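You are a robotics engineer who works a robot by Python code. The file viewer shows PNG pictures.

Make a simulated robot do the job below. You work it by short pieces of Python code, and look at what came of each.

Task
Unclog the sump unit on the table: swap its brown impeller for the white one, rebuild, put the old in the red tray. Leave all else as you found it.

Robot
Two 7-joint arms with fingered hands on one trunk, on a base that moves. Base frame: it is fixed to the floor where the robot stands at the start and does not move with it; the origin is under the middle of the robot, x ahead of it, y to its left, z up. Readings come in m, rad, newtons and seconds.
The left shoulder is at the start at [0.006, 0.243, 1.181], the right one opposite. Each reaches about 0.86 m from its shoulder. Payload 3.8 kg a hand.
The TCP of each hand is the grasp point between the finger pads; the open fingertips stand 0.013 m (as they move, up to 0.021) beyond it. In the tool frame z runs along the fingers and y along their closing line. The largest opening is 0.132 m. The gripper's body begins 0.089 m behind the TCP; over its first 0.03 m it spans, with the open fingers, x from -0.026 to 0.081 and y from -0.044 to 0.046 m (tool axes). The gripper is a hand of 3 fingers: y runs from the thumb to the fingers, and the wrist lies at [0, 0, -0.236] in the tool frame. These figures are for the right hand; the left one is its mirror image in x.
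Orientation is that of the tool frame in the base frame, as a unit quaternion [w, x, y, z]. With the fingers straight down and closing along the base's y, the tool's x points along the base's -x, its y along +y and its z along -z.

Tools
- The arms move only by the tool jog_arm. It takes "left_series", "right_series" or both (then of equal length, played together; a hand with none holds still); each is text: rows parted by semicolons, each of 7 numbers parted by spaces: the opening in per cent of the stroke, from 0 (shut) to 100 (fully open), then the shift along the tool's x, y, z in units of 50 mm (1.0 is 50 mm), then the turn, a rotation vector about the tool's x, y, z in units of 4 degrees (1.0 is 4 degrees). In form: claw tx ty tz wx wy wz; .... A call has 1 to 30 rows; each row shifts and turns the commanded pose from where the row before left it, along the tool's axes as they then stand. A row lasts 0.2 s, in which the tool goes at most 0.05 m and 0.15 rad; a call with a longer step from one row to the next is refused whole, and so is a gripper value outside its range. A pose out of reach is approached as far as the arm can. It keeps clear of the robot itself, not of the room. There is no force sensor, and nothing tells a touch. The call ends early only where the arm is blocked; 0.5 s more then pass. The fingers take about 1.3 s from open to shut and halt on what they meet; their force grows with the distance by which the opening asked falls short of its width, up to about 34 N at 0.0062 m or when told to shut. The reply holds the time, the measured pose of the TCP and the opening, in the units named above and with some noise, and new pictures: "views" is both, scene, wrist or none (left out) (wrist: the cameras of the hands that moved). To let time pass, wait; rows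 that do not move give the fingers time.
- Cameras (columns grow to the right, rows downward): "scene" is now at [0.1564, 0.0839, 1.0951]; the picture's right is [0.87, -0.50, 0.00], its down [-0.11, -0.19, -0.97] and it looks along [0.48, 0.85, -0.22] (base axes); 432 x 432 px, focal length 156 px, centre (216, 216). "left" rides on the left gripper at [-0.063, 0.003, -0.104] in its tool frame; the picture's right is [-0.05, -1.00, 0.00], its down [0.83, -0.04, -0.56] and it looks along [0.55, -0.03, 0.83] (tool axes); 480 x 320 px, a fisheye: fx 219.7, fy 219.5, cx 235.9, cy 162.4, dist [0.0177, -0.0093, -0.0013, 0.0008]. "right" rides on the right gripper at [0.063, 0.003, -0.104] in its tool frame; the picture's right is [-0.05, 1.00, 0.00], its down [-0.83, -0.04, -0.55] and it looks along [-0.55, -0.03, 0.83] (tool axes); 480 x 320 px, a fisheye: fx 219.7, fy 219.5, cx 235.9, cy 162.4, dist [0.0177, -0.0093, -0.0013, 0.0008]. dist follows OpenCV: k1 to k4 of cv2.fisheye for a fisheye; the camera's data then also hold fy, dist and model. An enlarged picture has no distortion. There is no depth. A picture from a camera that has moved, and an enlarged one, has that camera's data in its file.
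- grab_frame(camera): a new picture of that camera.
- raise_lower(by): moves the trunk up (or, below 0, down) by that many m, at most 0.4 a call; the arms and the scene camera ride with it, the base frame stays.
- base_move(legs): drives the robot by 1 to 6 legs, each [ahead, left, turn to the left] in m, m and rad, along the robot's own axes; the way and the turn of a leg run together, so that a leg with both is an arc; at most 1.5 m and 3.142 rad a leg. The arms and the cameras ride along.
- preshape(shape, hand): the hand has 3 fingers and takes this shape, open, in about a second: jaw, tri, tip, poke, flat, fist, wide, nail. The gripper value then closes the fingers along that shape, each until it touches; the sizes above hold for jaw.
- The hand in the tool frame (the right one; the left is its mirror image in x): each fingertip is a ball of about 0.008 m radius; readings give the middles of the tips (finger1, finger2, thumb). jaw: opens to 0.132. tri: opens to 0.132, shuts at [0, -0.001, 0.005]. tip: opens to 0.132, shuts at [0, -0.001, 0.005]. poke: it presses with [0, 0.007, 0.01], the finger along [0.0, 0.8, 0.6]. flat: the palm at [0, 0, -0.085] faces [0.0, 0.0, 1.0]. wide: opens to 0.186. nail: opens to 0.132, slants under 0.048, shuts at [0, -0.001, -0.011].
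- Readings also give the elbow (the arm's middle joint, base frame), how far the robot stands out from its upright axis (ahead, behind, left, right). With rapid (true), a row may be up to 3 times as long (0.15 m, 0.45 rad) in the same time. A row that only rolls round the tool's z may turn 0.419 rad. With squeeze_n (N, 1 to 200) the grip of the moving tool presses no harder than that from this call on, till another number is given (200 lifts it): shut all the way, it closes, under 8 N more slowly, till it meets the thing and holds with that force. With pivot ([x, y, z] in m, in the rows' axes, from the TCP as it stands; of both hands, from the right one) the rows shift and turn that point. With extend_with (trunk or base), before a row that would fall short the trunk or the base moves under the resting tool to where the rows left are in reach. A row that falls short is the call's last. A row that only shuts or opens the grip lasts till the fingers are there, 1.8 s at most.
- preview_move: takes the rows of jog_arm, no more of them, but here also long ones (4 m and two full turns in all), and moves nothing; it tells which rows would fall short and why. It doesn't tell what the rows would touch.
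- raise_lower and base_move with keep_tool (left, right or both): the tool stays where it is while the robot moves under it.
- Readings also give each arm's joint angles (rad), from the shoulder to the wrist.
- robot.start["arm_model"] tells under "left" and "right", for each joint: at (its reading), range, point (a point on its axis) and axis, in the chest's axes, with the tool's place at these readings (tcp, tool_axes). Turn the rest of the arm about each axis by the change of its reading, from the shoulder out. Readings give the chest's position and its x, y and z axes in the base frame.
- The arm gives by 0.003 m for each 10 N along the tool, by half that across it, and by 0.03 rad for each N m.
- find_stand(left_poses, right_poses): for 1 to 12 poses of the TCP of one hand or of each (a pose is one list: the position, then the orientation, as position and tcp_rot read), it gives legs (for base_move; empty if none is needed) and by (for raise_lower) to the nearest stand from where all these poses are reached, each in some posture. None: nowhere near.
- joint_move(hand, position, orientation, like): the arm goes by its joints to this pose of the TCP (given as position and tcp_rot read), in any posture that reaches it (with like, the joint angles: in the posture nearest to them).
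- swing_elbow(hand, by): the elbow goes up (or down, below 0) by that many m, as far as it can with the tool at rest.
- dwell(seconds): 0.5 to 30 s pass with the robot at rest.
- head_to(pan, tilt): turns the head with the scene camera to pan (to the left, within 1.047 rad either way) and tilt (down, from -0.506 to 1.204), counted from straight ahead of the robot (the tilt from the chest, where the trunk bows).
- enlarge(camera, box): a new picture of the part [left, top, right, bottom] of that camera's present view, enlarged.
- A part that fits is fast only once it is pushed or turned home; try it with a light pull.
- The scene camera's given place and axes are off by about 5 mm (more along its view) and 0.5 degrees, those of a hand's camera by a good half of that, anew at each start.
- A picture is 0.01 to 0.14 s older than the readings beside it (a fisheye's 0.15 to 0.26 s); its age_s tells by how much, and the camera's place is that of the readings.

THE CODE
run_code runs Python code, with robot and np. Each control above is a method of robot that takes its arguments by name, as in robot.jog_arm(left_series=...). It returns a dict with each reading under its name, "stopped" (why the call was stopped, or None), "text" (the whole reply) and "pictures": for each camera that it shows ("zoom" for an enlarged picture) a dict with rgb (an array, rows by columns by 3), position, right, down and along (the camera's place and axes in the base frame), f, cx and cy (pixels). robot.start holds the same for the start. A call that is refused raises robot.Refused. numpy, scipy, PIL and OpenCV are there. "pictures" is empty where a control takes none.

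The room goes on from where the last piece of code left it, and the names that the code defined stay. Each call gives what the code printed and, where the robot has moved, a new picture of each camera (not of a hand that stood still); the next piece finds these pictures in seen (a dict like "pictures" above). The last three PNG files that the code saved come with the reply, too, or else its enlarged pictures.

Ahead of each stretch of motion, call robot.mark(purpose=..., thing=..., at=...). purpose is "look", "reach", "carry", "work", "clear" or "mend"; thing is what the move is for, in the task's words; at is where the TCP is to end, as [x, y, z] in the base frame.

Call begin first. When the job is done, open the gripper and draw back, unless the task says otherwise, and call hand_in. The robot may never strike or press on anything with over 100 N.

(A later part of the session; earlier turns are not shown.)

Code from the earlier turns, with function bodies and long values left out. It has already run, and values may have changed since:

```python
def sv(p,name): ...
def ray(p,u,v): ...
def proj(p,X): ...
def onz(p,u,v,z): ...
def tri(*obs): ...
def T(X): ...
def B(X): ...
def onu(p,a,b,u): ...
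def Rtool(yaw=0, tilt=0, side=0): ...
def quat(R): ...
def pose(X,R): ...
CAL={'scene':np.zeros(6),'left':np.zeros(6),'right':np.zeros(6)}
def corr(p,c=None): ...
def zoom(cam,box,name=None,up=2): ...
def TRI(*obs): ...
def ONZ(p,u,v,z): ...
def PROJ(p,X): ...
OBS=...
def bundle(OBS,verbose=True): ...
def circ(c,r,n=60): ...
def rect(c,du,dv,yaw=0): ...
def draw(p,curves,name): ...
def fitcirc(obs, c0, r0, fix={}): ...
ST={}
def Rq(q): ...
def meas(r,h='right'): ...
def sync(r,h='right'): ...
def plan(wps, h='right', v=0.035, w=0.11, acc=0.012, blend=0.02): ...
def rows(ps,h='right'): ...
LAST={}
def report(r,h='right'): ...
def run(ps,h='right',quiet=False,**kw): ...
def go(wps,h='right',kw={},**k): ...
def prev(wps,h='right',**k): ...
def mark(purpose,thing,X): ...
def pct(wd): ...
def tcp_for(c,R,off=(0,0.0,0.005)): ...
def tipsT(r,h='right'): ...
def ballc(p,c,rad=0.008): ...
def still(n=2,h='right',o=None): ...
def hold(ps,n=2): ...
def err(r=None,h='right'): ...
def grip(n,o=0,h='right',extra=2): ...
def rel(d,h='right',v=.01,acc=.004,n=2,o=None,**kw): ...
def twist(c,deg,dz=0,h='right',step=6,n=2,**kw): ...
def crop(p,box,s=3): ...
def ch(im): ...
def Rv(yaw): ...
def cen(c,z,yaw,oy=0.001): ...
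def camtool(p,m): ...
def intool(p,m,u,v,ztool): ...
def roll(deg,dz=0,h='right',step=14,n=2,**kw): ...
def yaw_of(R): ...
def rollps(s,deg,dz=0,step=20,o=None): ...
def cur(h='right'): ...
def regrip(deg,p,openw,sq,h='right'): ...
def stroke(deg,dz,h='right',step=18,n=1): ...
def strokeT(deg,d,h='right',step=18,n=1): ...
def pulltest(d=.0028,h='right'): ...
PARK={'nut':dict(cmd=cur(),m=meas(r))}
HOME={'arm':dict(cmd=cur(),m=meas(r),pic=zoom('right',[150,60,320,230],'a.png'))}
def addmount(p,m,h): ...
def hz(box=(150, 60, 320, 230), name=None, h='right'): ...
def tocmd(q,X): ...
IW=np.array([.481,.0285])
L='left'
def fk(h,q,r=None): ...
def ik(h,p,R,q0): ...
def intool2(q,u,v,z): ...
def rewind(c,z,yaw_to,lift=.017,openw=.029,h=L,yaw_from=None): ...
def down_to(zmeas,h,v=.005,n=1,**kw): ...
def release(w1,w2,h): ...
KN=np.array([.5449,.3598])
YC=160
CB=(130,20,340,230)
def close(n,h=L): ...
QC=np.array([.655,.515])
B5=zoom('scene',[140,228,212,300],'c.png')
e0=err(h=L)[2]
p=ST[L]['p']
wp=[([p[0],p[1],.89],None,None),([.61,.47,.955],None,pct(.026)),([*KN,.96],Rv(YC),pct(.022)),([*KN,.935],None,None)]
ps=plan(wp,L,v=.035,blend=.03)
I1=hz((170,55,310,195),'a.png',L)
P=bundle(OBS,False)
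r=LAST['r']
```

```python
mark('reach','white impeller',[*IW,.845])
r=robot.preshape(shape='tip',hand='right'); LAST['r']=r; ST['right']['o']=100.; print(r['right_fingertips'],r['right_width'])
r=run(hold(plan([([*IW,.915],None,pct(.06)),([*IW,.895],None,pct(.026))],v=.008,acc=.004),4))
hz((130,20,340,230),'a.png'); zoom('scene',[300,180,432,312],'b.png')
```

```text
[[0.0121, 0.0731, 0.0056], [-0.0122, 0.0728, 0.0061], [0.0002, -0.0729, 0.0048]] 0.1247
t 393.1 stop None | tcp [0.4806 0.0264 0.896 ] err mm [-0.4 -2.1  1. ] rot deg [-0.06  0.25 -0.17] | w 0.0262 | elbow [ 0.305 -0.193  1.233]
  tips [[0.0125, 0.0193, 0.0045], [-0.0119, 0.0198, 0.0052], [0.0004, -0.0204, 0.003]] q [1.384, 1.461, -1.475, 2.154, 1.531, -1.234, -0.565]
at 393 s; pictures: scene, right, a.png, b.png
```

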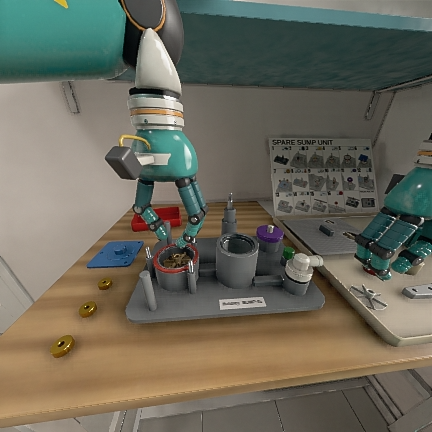

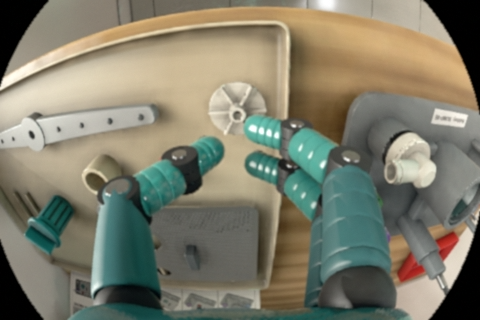

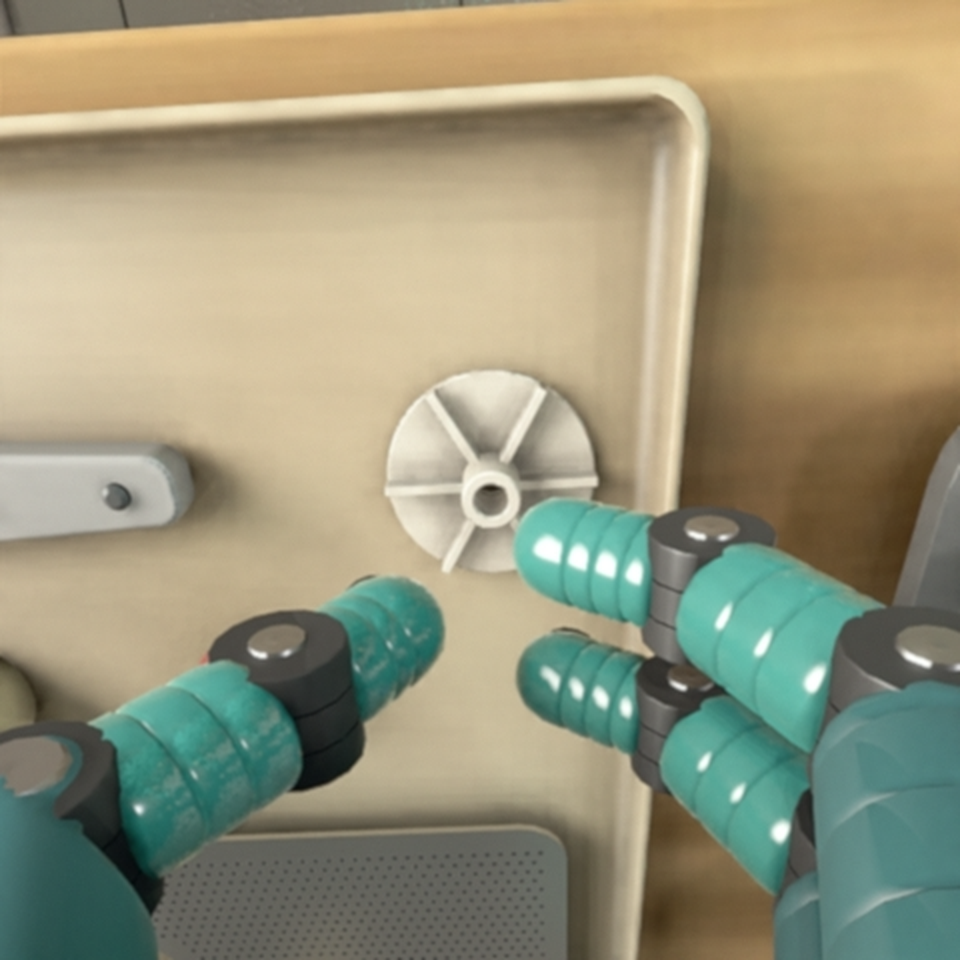

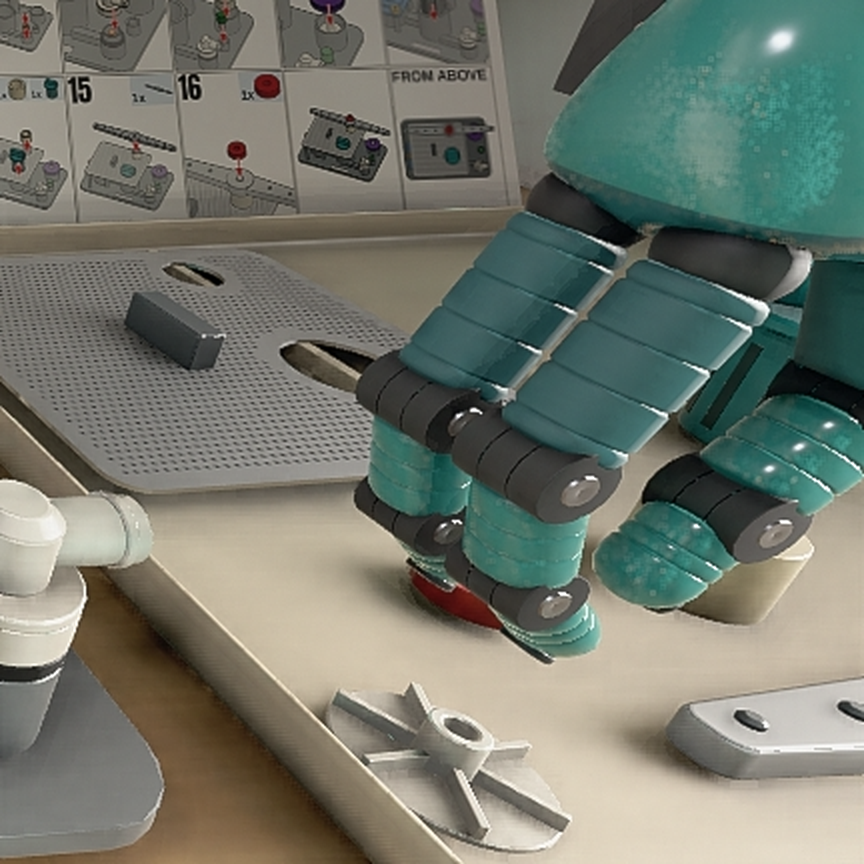

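```python
print(ST)
print(LAST['r']['text'])
pl=hz((130,20,340,230),'l1.png',L)
pr=hz((130,20,340,230),'r1.png','right')
```

```text
{'right': {'p': array([0.481 , 0.0285, 0.895 ]), 'R': array([[-0.9114, -0.4115,  0.    ],
       [-0.4115,  0.9114,  0.    ],
       [-0.    ,  0.    , -1.    ]]), 'o': 19.696969696969695}, 'left': {'p': array([0.5449, 0.3598, 0.935 ]), 'R': array([[ 0.9972,  0.075 ,  0.    ],
       [ 0.075 , -0.9972,  0.    ],
       [ 0.    ,  0.    , -1.    ]]), 'o': 16.666666666666664}}
t: 393.1
left_position: [0.3475, 0.553, 0.9351]
left_tcp_rot: [0.001, 0.999, 0.04, 0.001]
left_width: 0.0223
left_shape: tri
left_fingertips: [[-0.0122, 0.0182, 0.0047], [0.0118, 0.019, 0.0056], [0.0004, -0.02, 0.004]]
left_joint angles: [1.393, 0.6, -1.079, 1.717, -1.744, 1.705, 2.573]
left_elbow: [0.1484, 0.773, 1.1354]
right_position: [0.4272, 0.2218, 0.896]
right_tcp_rot: [-0.002, -0.209, 0.978, -0.001]
right_width: 0.0262
right_shape: tip
right_fingertips: [[0.0125, 0.0193, 0.0045], [-0.0119, 0.0198, 0.0052], [0.0004, -0.0204, 0.003]]
right_joint angles: [1.384, 1.461, -1.475, 2.154, 1.531, -1.234, -0.565]
right_elbow: [0.3573, -0.0501, 1.2329]
right joints allow a turn about the tool's z of: [3.491, -2.443]
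trunk travel left (down, up): [-0.482, 0.0]
robot x, y, heading: [-0.0221, 0.3396, 0.425]
stands out: [0.469, 0.28, 0.38, 0.592]
chest position: [-0.0405, 0.3351, 1.1838]
chest axes: [[0.9027, 0.4127, -0.1218], [-0.4158, 0.9094, 0.0], [0.1107, 0.0506, 0.9926]]
head pan, tilt: [-0.101, 0.45]
at 393 s; pictures: l1.png, r1.png
```

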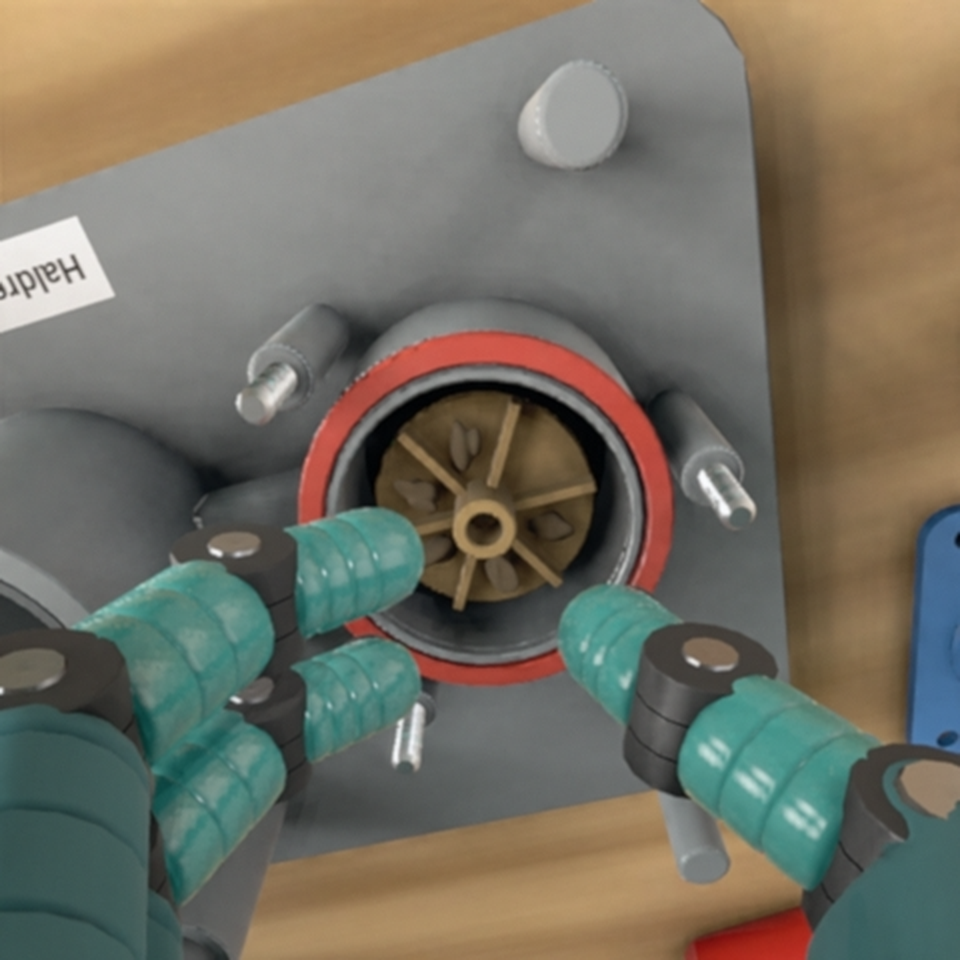

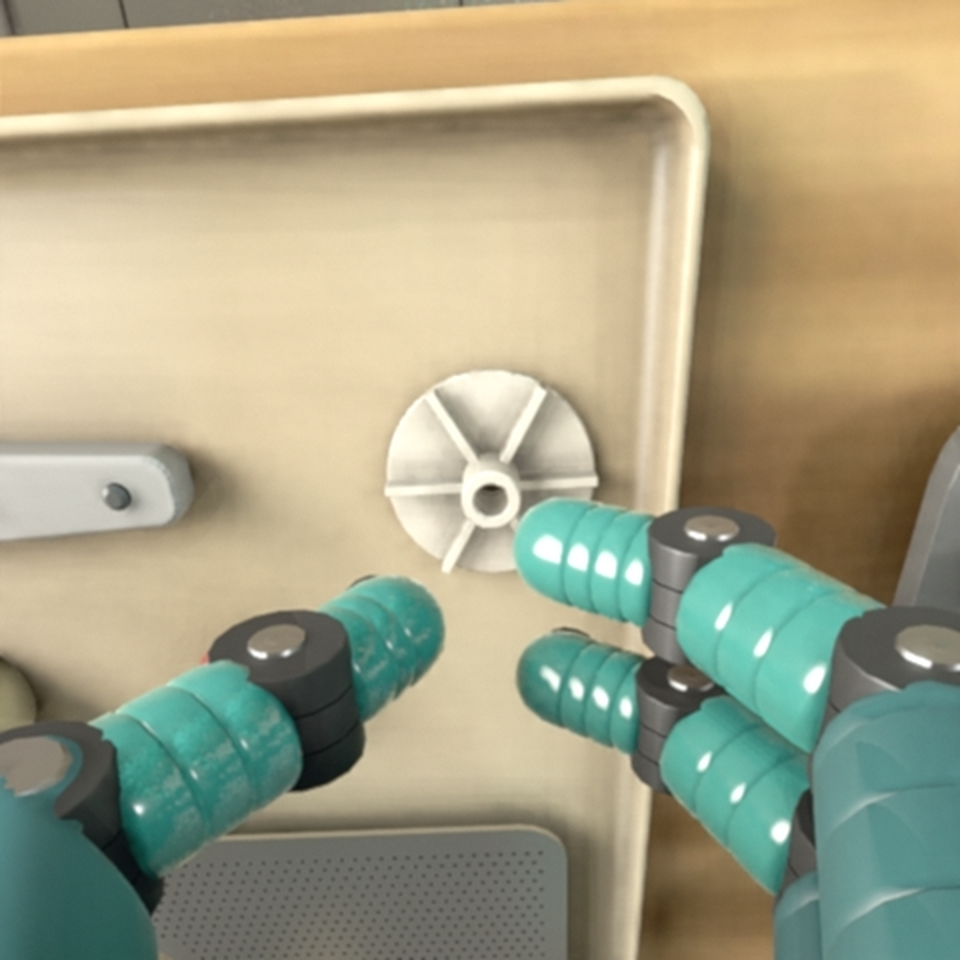

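```python
pl=hz((205,95,265,155),'l1.png',L)
pr=hz((207,90,267,150),'r1.png','right')
print(pl['rgb'].shape, pl['f'],pl['m'][0],pl['cmd'][0])
print(pr['m'][0],pr['cmd'][0])
```

```text
(960, 960, 3) 3366.8 [0.5443 0.361  0.9351] [0.5449 0.3598 0.935 ]
[0.4806 0.0264 0.896 ] [0.481  0.0285 0.895 ]
at 393 s; pictures: l1.png, r1.png
```

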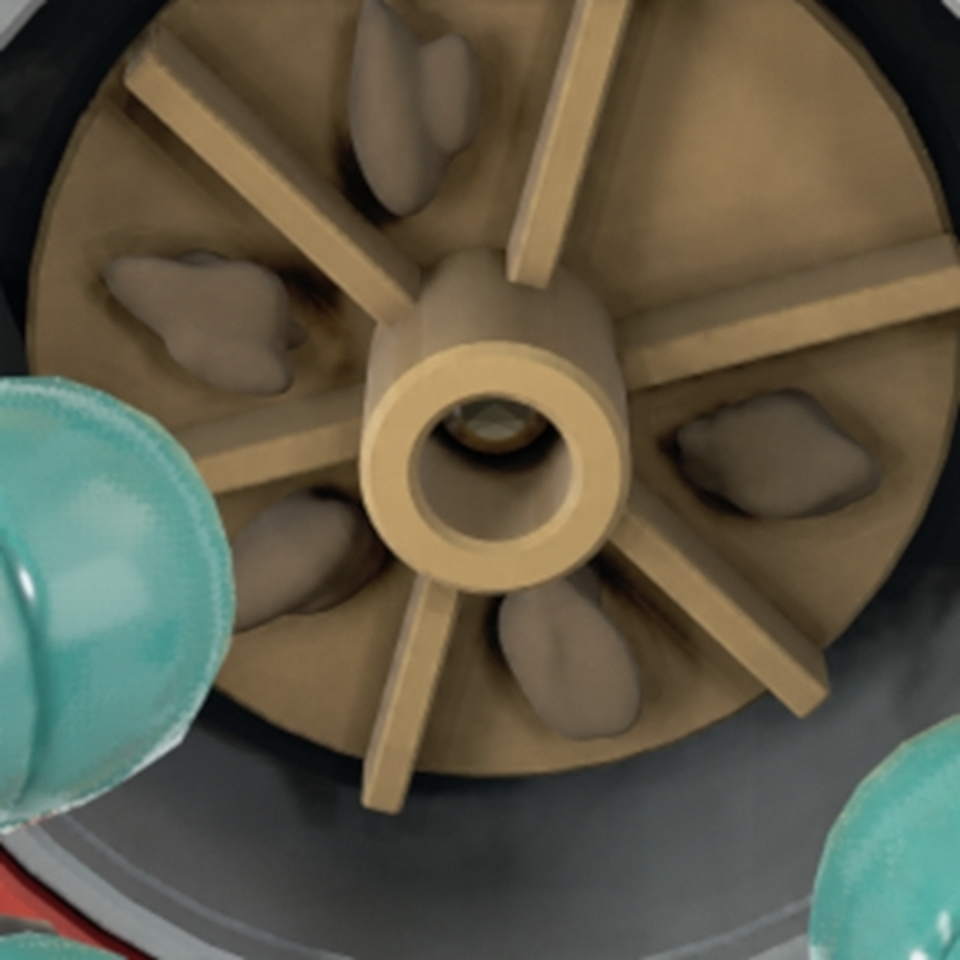

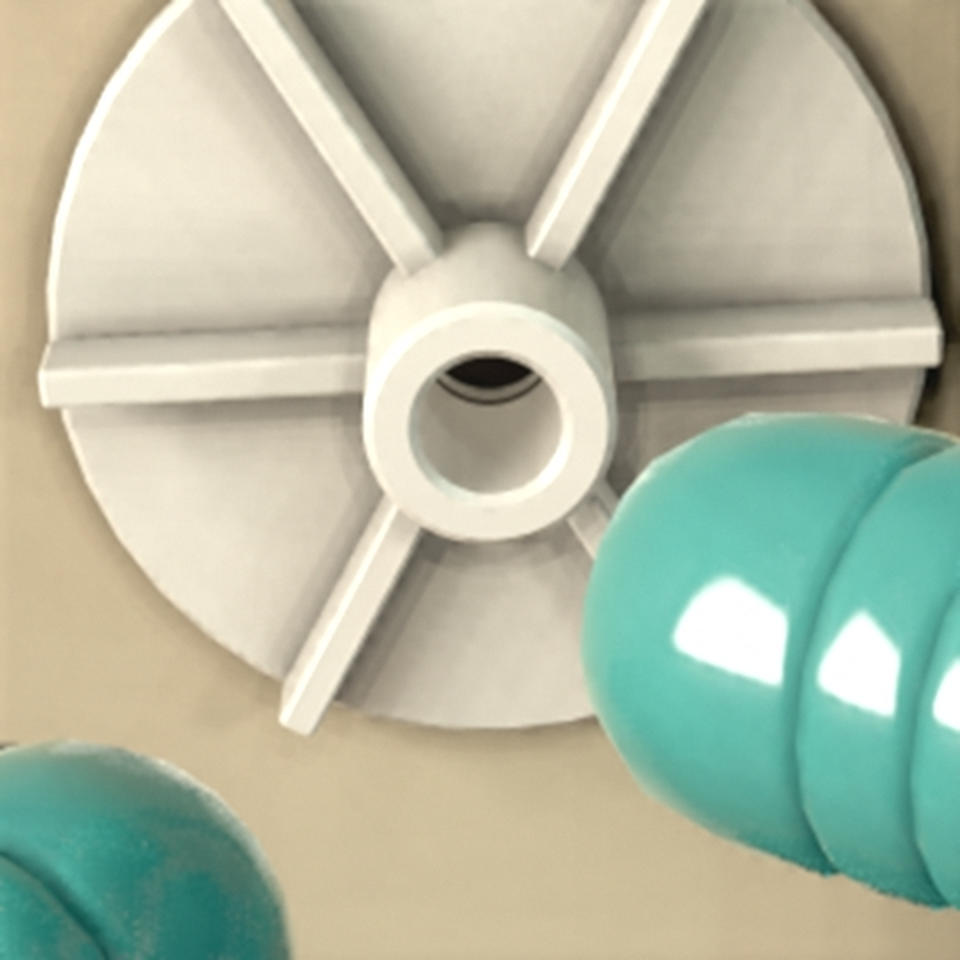

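```python
hb=ONZ(pl,495,468,0.8902); print('brown hub',hb,tocmd(pl,hb))
for a,b in [((384,812),(603,2)),((140,70),(815,703)),((205,478),(958,288))]:
    A=ONZ(pl,*a,0.8823);Bq=ONZ(pl,*b,0.8823); d=Bq-A; print(np.degrees(np.arctan2(d[1],d[0]))%60, A,Bq)
print('w',np.linalg.norm(ONZ(pl,362,468,.8902)-ONZ(pl,629,468,.8902)))
hw=ONZ(pr,488,421,0.8396); print('white hub',hw,tocmd(pr,hw))
for a,b in [((42,388),(940,350)),((297,728),(680,2))]:
    A=ONZ(pr,*a,0.8315);Bq=ONZ(pr,*b,0.8315); d=Bq-A; print(np.degrees(np.arctan2(d[1],d[0]))%60,A,Bq)
print('w',np.linalg.norm(ONZ(pr,363,421,.8396)-ONZ(pr,613,421,.8396)))
# preview the way to the red tray
def prev(wps,h):
    ps=plan(wps,h,v=.045,w=.14,acc=.03)
    r=robot.preview_move(**{h+'_series':rows(ps,h)}); return r['text']
for yaw,tilt in [(148,20),(148,28),(110,25),(90,25)]:
    print(yaw,tilt,prev([((0.545,0.36,0.95),Rv(148),None),((0.70,0.43,0.93),Rtool(yaw,tilt),None),((0.83,0.46,0.85),None,None)],L))
```

```text
brown hub [0.5441 0.36   0.8902] [0.5447 0.3588 0.8901]
29.043214595071646 [0.5644 0.3477 0.8823] [0.5265 0.3704 0.8823]
28.731282743690546 [0.5234 0.3487 0.8823] [0.5646 0.3713 0.8823]
28.42192242442306 [0.5436 0.3449 0.8823] [0.5447 0.3833 0.8823]
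w 0.012745133696370526
white hub [0.4818 0.0285 0.8396] [0.4822 0.0307 0.8386]
29.287348621465625 [0.4817 0.0049 0.8315] [0.4823 0.0524 0.8315]
29.97358543576337 [0.5024 0.0167 0.8315] [0.4636 0.0391 0.8315]
w 0.012699610147649736
148 20 left hand would fall short: row 10 (row 10: the arm is stretched; short by 0.004 m and 0.0 rad; the last pose is in reach with the trunk moved by -0.05 m; with extend_with the robot looks for a place from which the rows are in reach)
left fingertips at the last pose, as now bent (base frame): [[0.554, 0.747, 0.839], [0.577, 0.743, 0.846], [0.569, 0.782, 0.851]]
148 28 every row is in reach
left fingertips at the last pose, as now bent (base frame): [[0.556, 0.748, 0.837], [0.578, 0.743, 0.846], [0.569, 0.783, 0.852]]
110 25 every row is in reach
left fingertips at the last pose, as now bent (base frame): [[0.548, 0.76, 0.837], [0.564, 0.742, 0.84], [0.58, 0.777, 0.855]]
90 25 every row is in reach
left fingertips at the last pose, as now bent (base frame): [[0.548, 0.767, 0.838], [0.557, 0.745, 0.838], [0.584, 0.771, 0.855]]
at 393 s; pictures: scene
```

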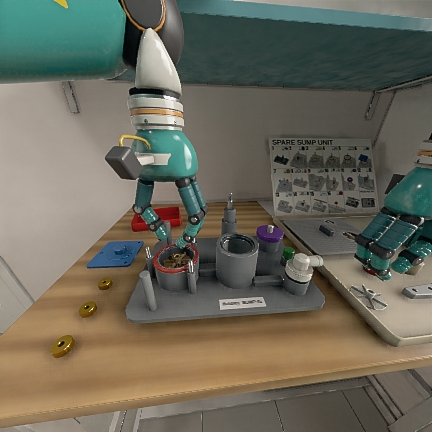

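```python
cI=np.array([0.5447,0.3588]); YI=148.7
tgt=cen(cI,0.8882,YI,oy=0.0027); print(tgt)
mark('reach','brown impeller',tgt)
run(hold(plan([(tgt+[0,0,0.011],Rv(YI),pct(0.0125))],L,v=.015,acc=.008),2),L)
p2=hz((190,110,290,210),'l1.png',L)
p3=hz((130,40,340,250),'l2.png',L)
```

```text
[0.5461 0.3611 0.8932]
t 394.7 stop None | tcp [0.5456 0.3616 0.9048] err mm [-0.5  0.5  0.6] rot deg [0.11 0.2  0.23] | w 0.0131 | elbow [0.447 0.645 1.126]
  tips [[-0.0117, 0.0143, 0.0054], [0.0126, 0.0145, 0.0057], [-0.0004, -0.0152, 0.0044]] q [1.358, 0.595, -1.124, 1.702, -1.784, 1.651, 2.356]
at 395 s; pictures: scene, left, l1.png, l2.png
```

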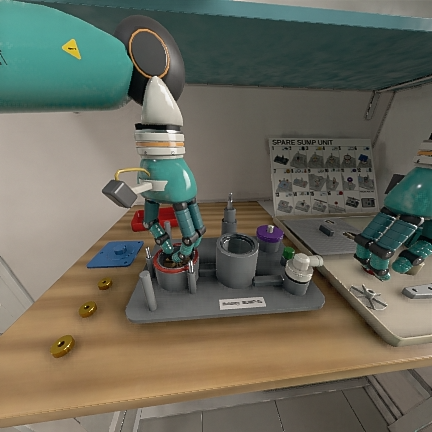

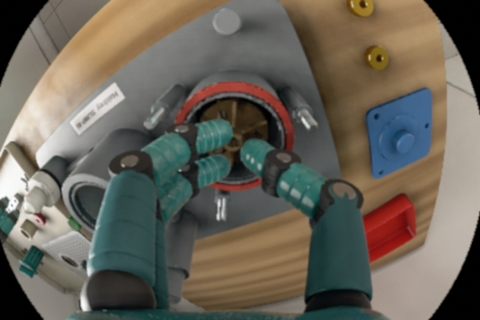

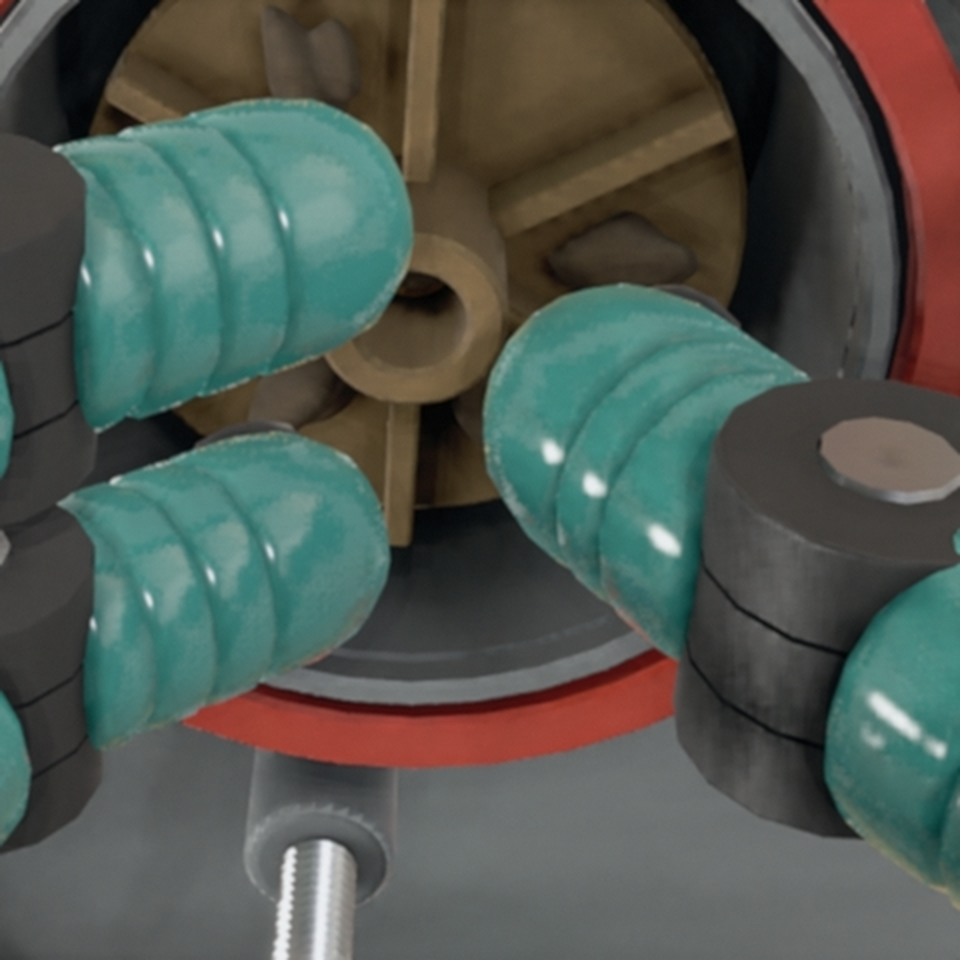

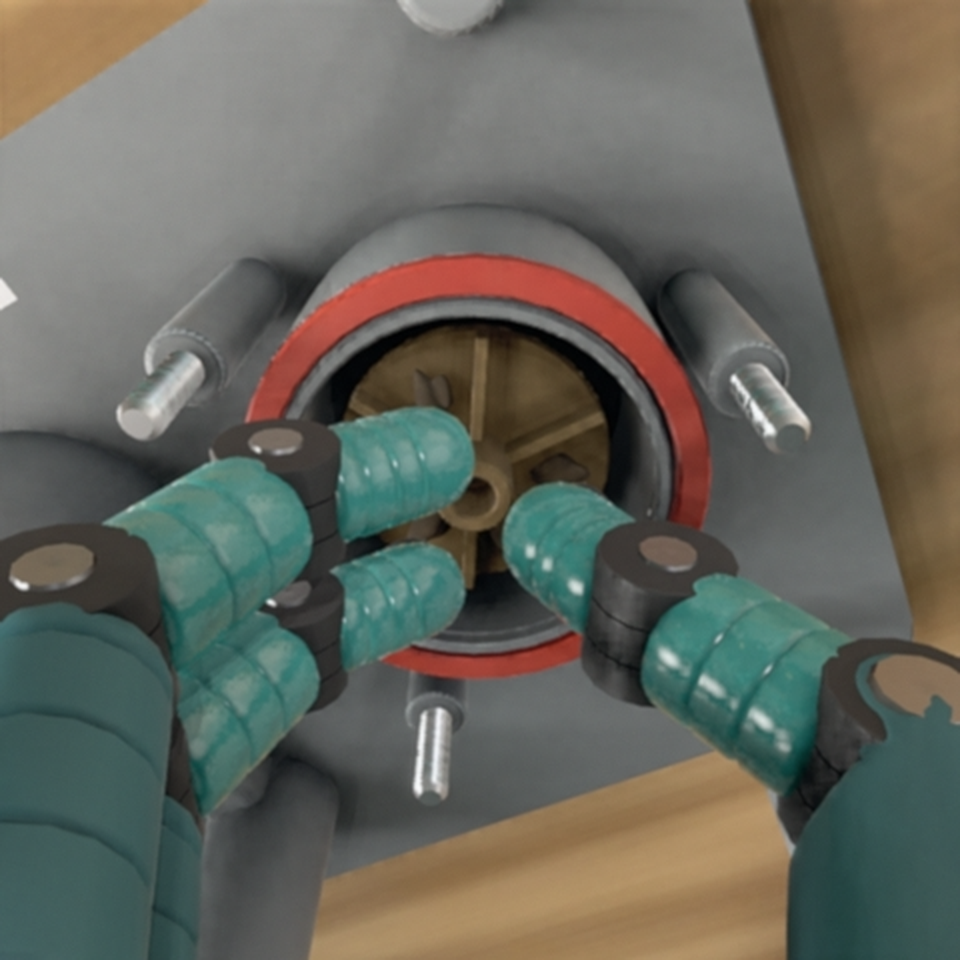

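```python
def ray(p,u,v): 
    d=np.array(p['along'])+(u-p['cx'])/p['f']*np.array(p['right'])+(v-p['cy'])/p['f']*np.array(p['down']); return T(p['position']),T(d/np.linalg.norm(d))
def totool(p,X): return p['m'][1].T@B(np.array(X)-p['m'][0])
def ontoolx(p,u,v,x):
    o,d=ray(p,u,v); o=totool(p,o); d=p['m'][1].T@B(d); return o+d*(x-o[0])/d[0]
print(TRI((pl,495,468),(p2,415,318)))
h2=ONZ(p2,415,318,0.8902); print(h2,totool(p2,h2))
for x in (-.008,-.01): print('thumb knuckle',ontoolx(p3,668,553,x),'f knuckle',ontoolx(p3,275,441,x-.012), ontoolx(p3,50,567,x-.012))
```

```text
(array([0.6426, 0.1055, 0.895 ]), [0.0001, 0.0001])
[0.6442 0.1035 0.8902] [0.2177 0.1702 0.0138]
thumb knuckle [-0.008  -0.0231 -0.0158] f knuckle [-0.02    0.0259 -0.0138] [-0.02    0.0401 -0.0422]
thumb knuckle [-0.01   -0.0221 -0.019 ] f knuckle [-0.022   0.0248 -0.018 ] [-0.022   0.0384 -0.0451]
at 395 s; pictures: none, as the robot has not moved
```

```python
def ray(p,u,v): 
    d=np.array(p['along'])+(u-p['cx'])/p['f']*np.array(p['right'])+(v-p['cy'])/p['f']*np.array(p['down']); return np.array(p['position'],float),d/np.linalg.norm(d)
def ontoolx(p,u,v,x):
    o,d=ray(corr(p),u,v); o=totool(p,T(o)); d=p['m'][1].T@d; return o+d*(x-o[0])/d[0]
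def ontoolz(p,u,v,z):
    o,d=ray(corr(p),u,v); o=totool(p,T(o)); d=p['m'][1].T@d; return o+d*(z-o[2])/d[2]
print(ONZ(pl,495,468,0.8902))
print(TRI((pl,495,468),(p2,415,318)))
h2=ONZ(p2,415,318,0.8902); print(h2,totool(p2,h2),tocmd(p2,h2))
for x in (-.008,-.01): print('thumb knuckle',ontoolx(p3,668,553,x),'f knuckle',ontoolx(p3,275,441,x-.012), ontoolx(p3,50,567,x-.012))
print(CAL)
```

```text
[0.5441 0.36   0.8902]
(array([0.5422, 0.3606, 0.895 ]), [0.0001, 0.0001])
[0.5446 0.3594 0.8902] [0.0003 0.0024 0.0146] [0.545  0.3589 0.8896]
thumb knuckle [-0.008  -0.0227 -0.0144] f knuckle [-0.02    0.0276 -0.0122] [-0.02    0.0417 -0.0421]
thumb knuckle [-0.01   -0.0217 -0.0177] f knuckle [-0.022   0.0265 -0.0166] [-0.022   0.0399 -0.0451]
{'scene': array([-0.0004,  0.0024, -0.0015,  0.0088,  0.0095, -0.0011]), 'left': array([-0.0008,  0.0008, -0.0012,  0.0139, -0.0009, -0.003 ]), 'right': array([ 0.001 ,  0.001 ,  0.0001,  0.0035, -0.0009,  0.0015])}
at 395 s; pictures: none, as the robot has not moved
```

```python
print(np.linalg.norm(ONZ(p2,327,330,.8902)-ONZ(p2,503,310,.8902)))
e=err(h=L)
run(hold(plan([([0.5463,0.3611,0.8932-0.0005],None,pct(0.0115))],L,v=.005,acc=.004),1),L)
r=close(12,L); report(r,L)
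p4=hz((190,110,290,210),'l1.png',L)
HOME['imp']=dict(cmd=cur(L),m=meas(r,L),pic=p4)
```

```text
0.01183543518773515
t 395.6 stop None | tcp [0.5459 0.3603 0.8951] err mm [-0.4 -0.8  2.4] rot deg [-0.05  0.15  0.23] | w 0.013 | elbow [0.446 0.644 1.119]
  tips [[-0.0114, 0.0131, 0.0054], [0.0126, 0.0145, 0.0057], [-0.0004, -0.0152, 0.0044]] q [1.342, 0.588, -1.134, 1.693, -1.799, 1.634, 2.351]
t 397.5 stop None | tcp [0.5461 0.3617 0.8929] err mm [-0.2  0.6  0.2] rot deg [0.11 0.2  0.23] | w 0.0024 | elbow [0.446 0.644 1.12 ]
  tips [[-0.0119, 0.0055, 0.0041], [0.0118, 0.0082, 0.0052], [0.0011, -0.0081, 0.0026]] q [1.342, 0.588, -1.138, 1.691, -1.803, 1.634, 2.351]
at 398 s; pictures: scene, left, l1.png
```

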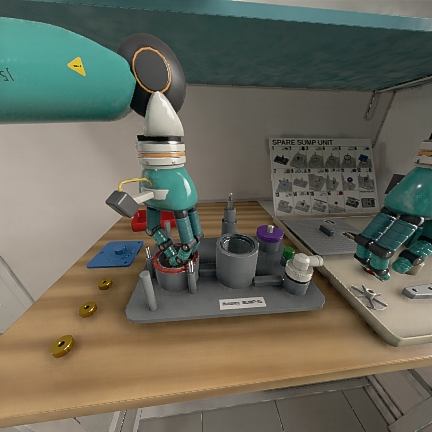

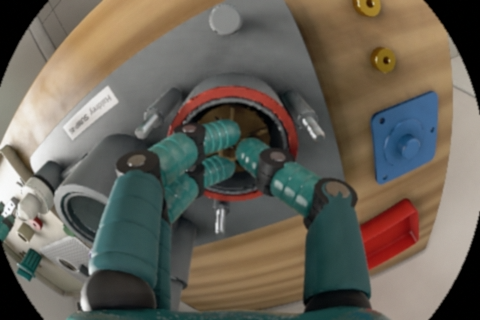

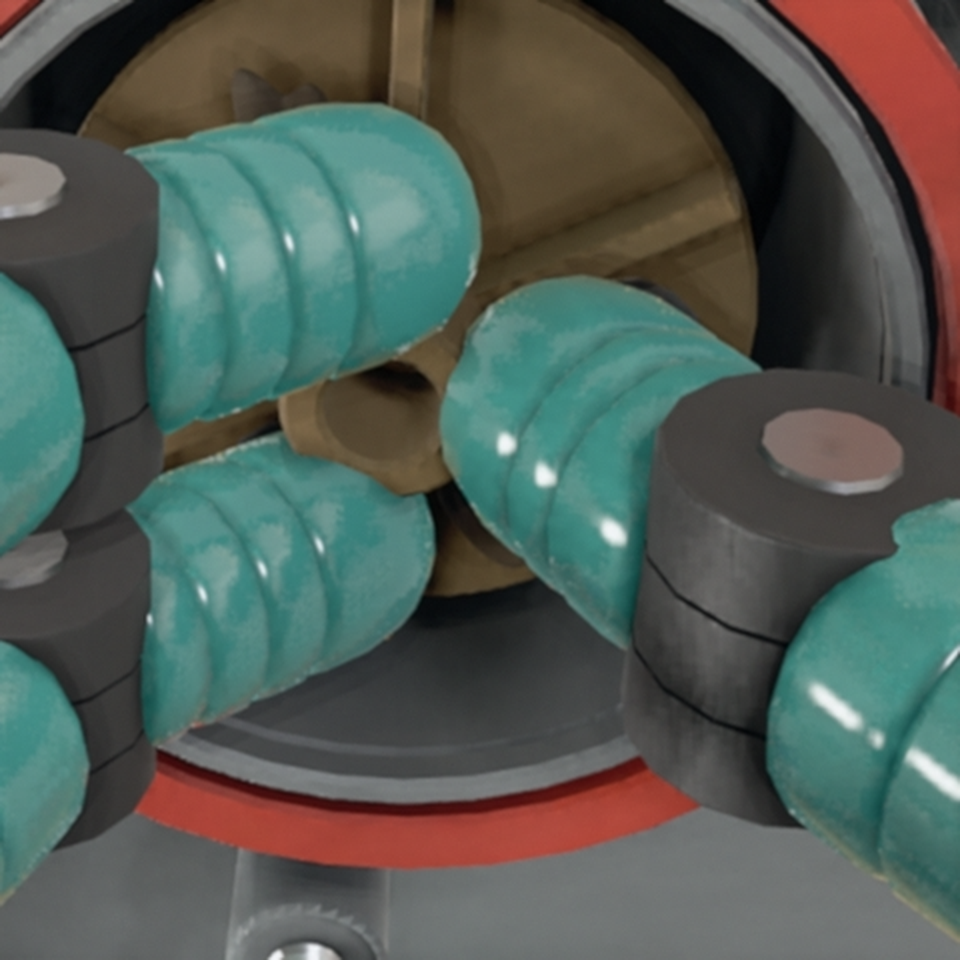

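```python
h4=ONZ(p4,380,410,0.8902); print(h4,totool(p4,h4))
tips=np.array(LAST['r']['left_fingertips'])
def sph(p,ct,r=0.008):
    C=p['m'][0]+T(p['m'][1]@ct); o=T(p['position']); d=(C-o)/np.linalg.norm(C-o); a=np.cross(d,[1,0,0]);a/=np.linalg.norm(a);b=np.cross(d,a)
    t=np.linspace(0,2*np.pi,60); return C+r*(np.outer(np.cos(t),a)+np.outer(np.sin(t),b))
draw(p4,[circ(h4,.0064),circ(h4,.0038),circ([h4[0],h4[1],.8765],.024),circ([.5441,.3598,.891],.030)]+[sph(p4,t) for t in tips],'l2.png')
```

```text
[0.5443 0.3577 0.8902] [0.0006 0.0044 0.0027]
at 398 s; pictures: l2.png
```

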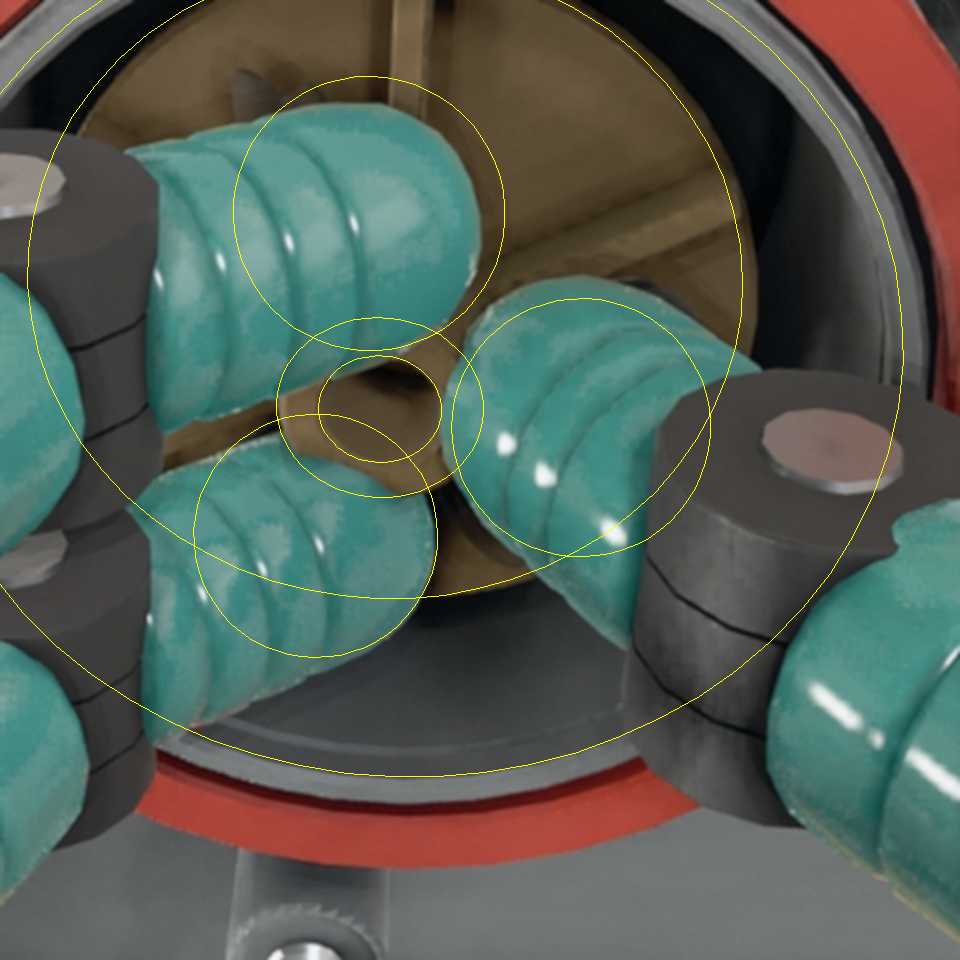

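```python
mark('work','brown impeller',ST[L]['p']+[0,0,0.03])
r=rel([0.0002,0.0008,0.006],L,v=.002,acc=.002,n=2)
p5=hz((190,110,290,210),'l1.png',L)
```

```text
t 398.8 stop None | tcp [0.5471 0.363  0.8994] err mm [0.6 1.1 0.7] rot deg [0.11 0.2  0.23] | w 0.0021 | elbow [0.445 0.643 1.121]
  tips [[-0.0119, 0.0055, 0.0041], [0.0118, 0.0082, 0.0052], [-0.0002, -0.007, 0.0033]] q [1.351, 0.592, -1.131, 1.696, -1.792, 1.642, 2.354]
at 399 s; pictures: scene, left, l1.png
```

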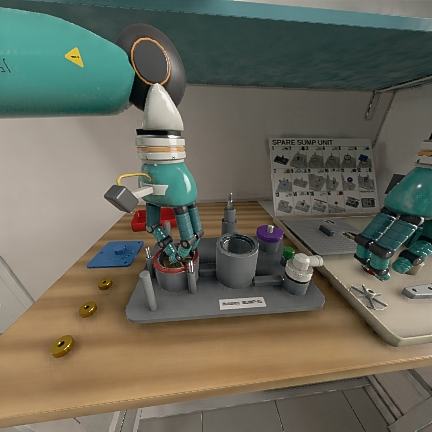

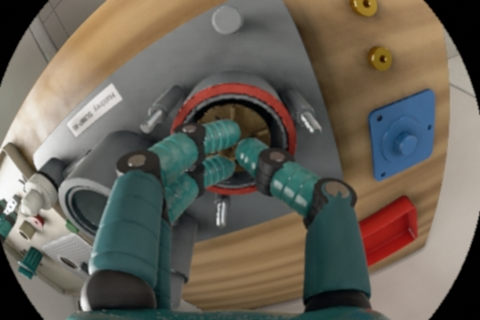

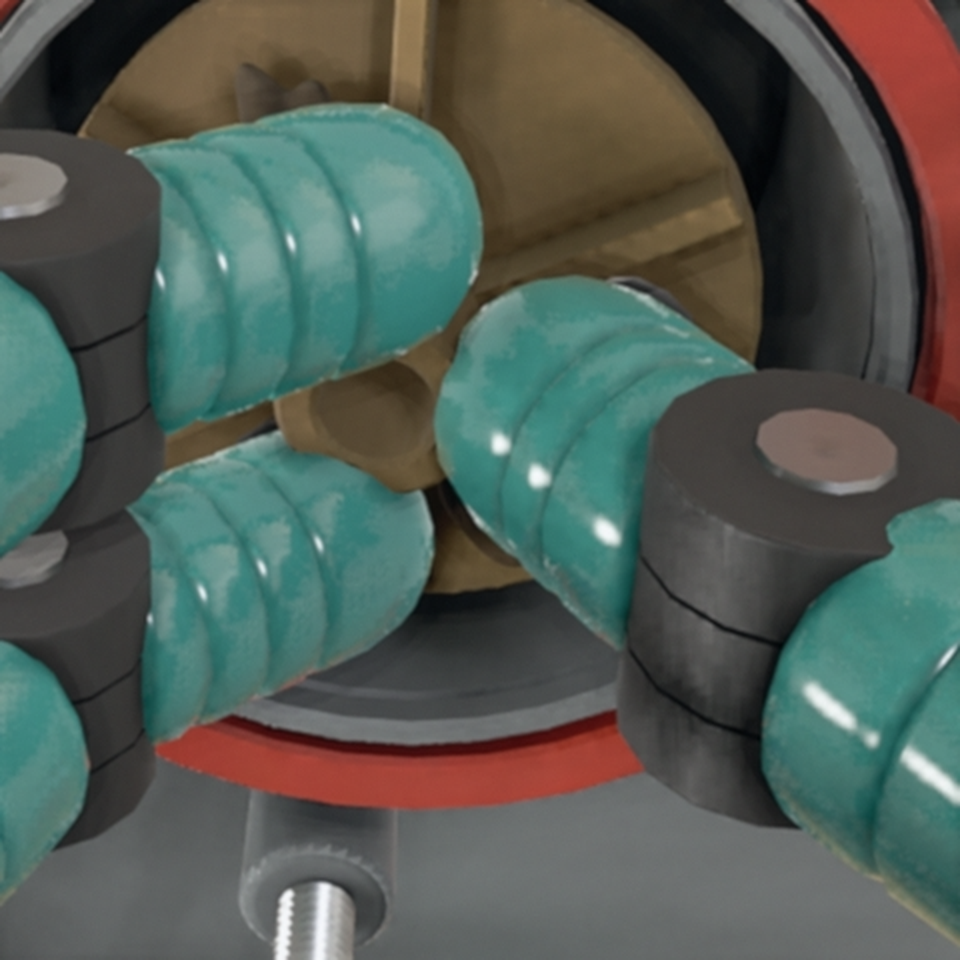

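```python
mark('carry','brown impeller',[0.83,0.46,0.85])
r=run(hold(plan([(ST[L]['p']+[0,0,0.022],None,None),([0.556,0.366,0.955],None,None)],L,v=.012,acc=.004),1),L)
p6=hz((130,20,340,230),'l1.png',L)
s1=zoom('scene',[125,195,235,305],'s1.png')
```

```text
t 400.9 stop None | tcp [0.5558 0.3651 0.9559] err mm [-0.2 -0.9  0.9] rot deg [0.11 0.2  0.23] | w 0.002 | elbow [0.453 0.644 1.152]
  tips [[-0.0121, 0.0059, 0.0035], [0.0118, 0.0082, 0.0052], [-0.0002, -0.007, 0.0033]] q [1.433, 0.616, -1.068, 1.684, -1.702, 1.719, 2.34]
at 401 s; pictures: scene, left, l1.png, s1.png
```

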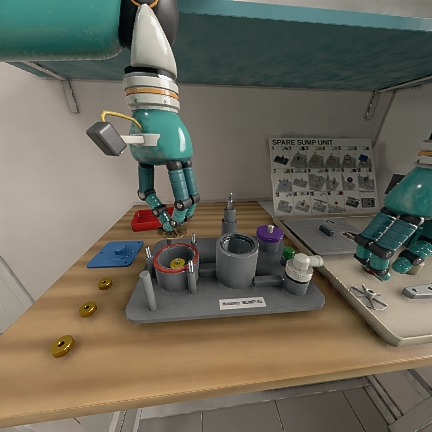

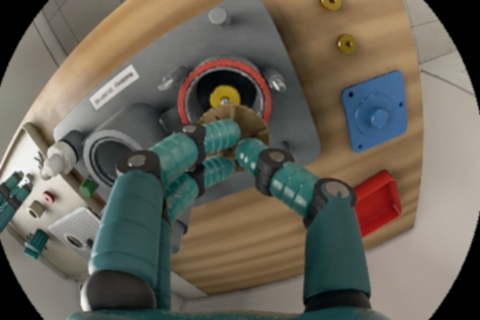

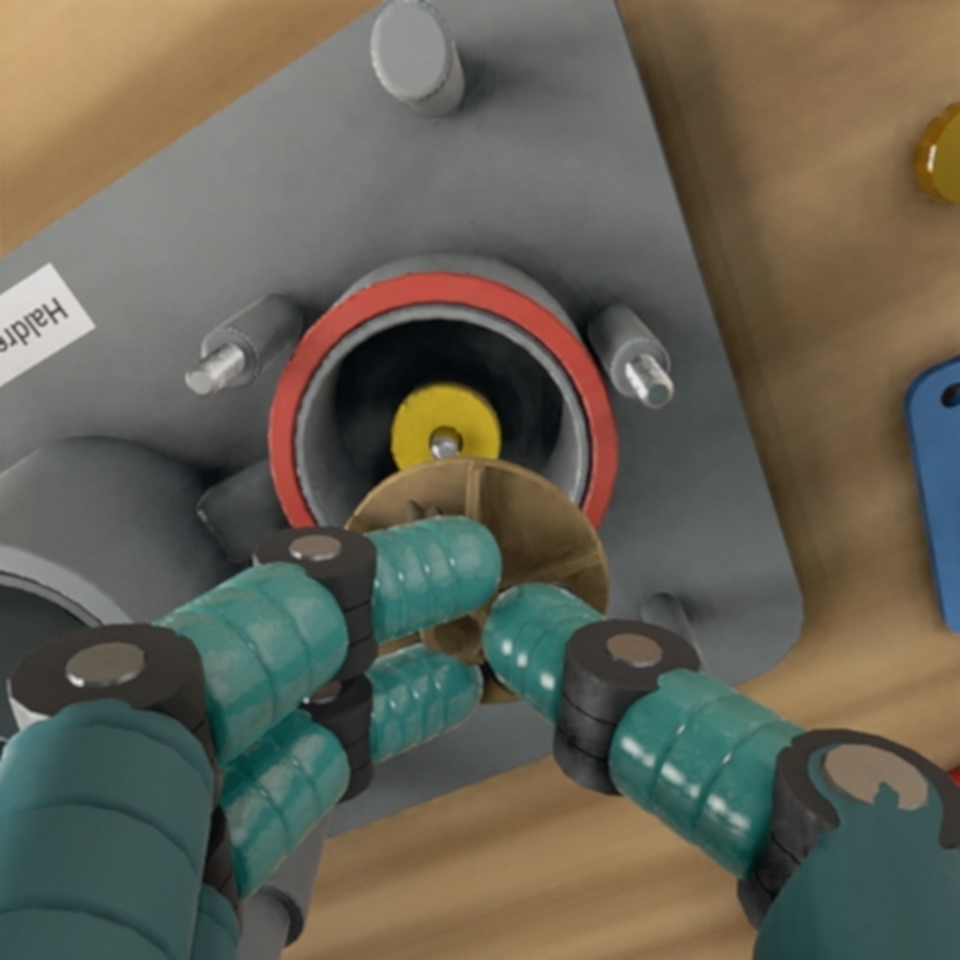

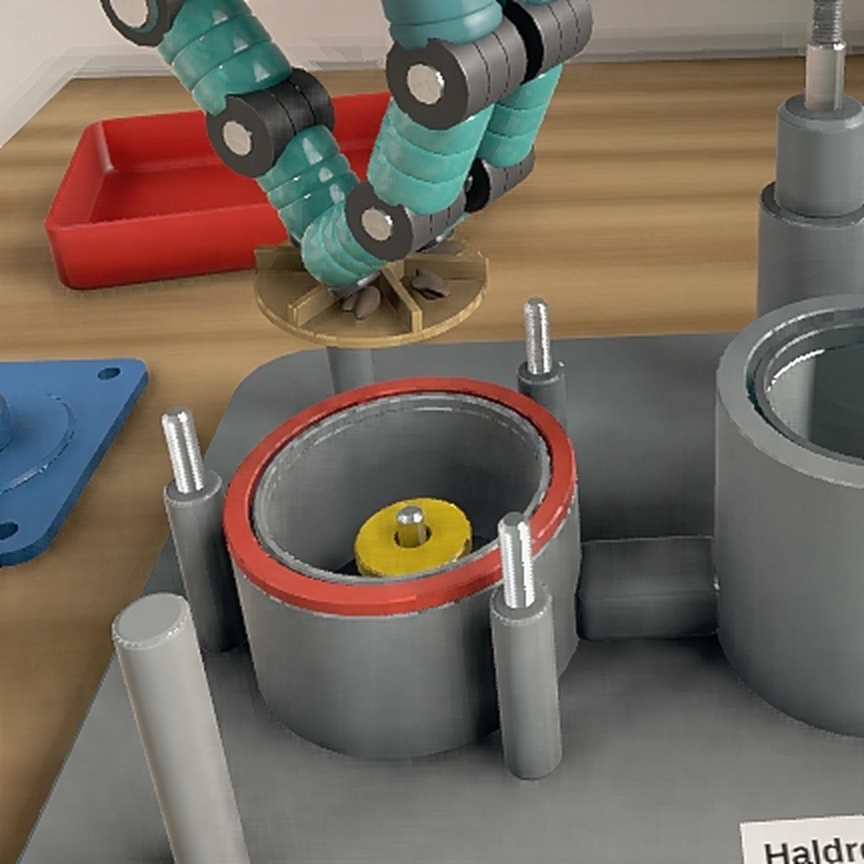

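```python
p7=hz((205,80,245,120),'l2.png',L)
s2=zoom('scene',[157,242,197,282],'s2.png')
wps=[((0.66,0.425,0.952),Rtool(YI,9),None),((0.77,0.455,0.915),Rtool(YI,21),None),((0.812,0.459,0.878),Rtool(YI,21),None)]
print(prev(wps+[((0.826,0.46,0.85),None,None)],L))
```

```text
every row is in reach
left fingertips at the last pose, as now bent (base frame): [[0.552, 0.756, 0.842], [0.574, 0.752, 0.848], [0.564, 0.769, 0.85]]
at 401 s; pictures: scene, l2.png, s2.png
```

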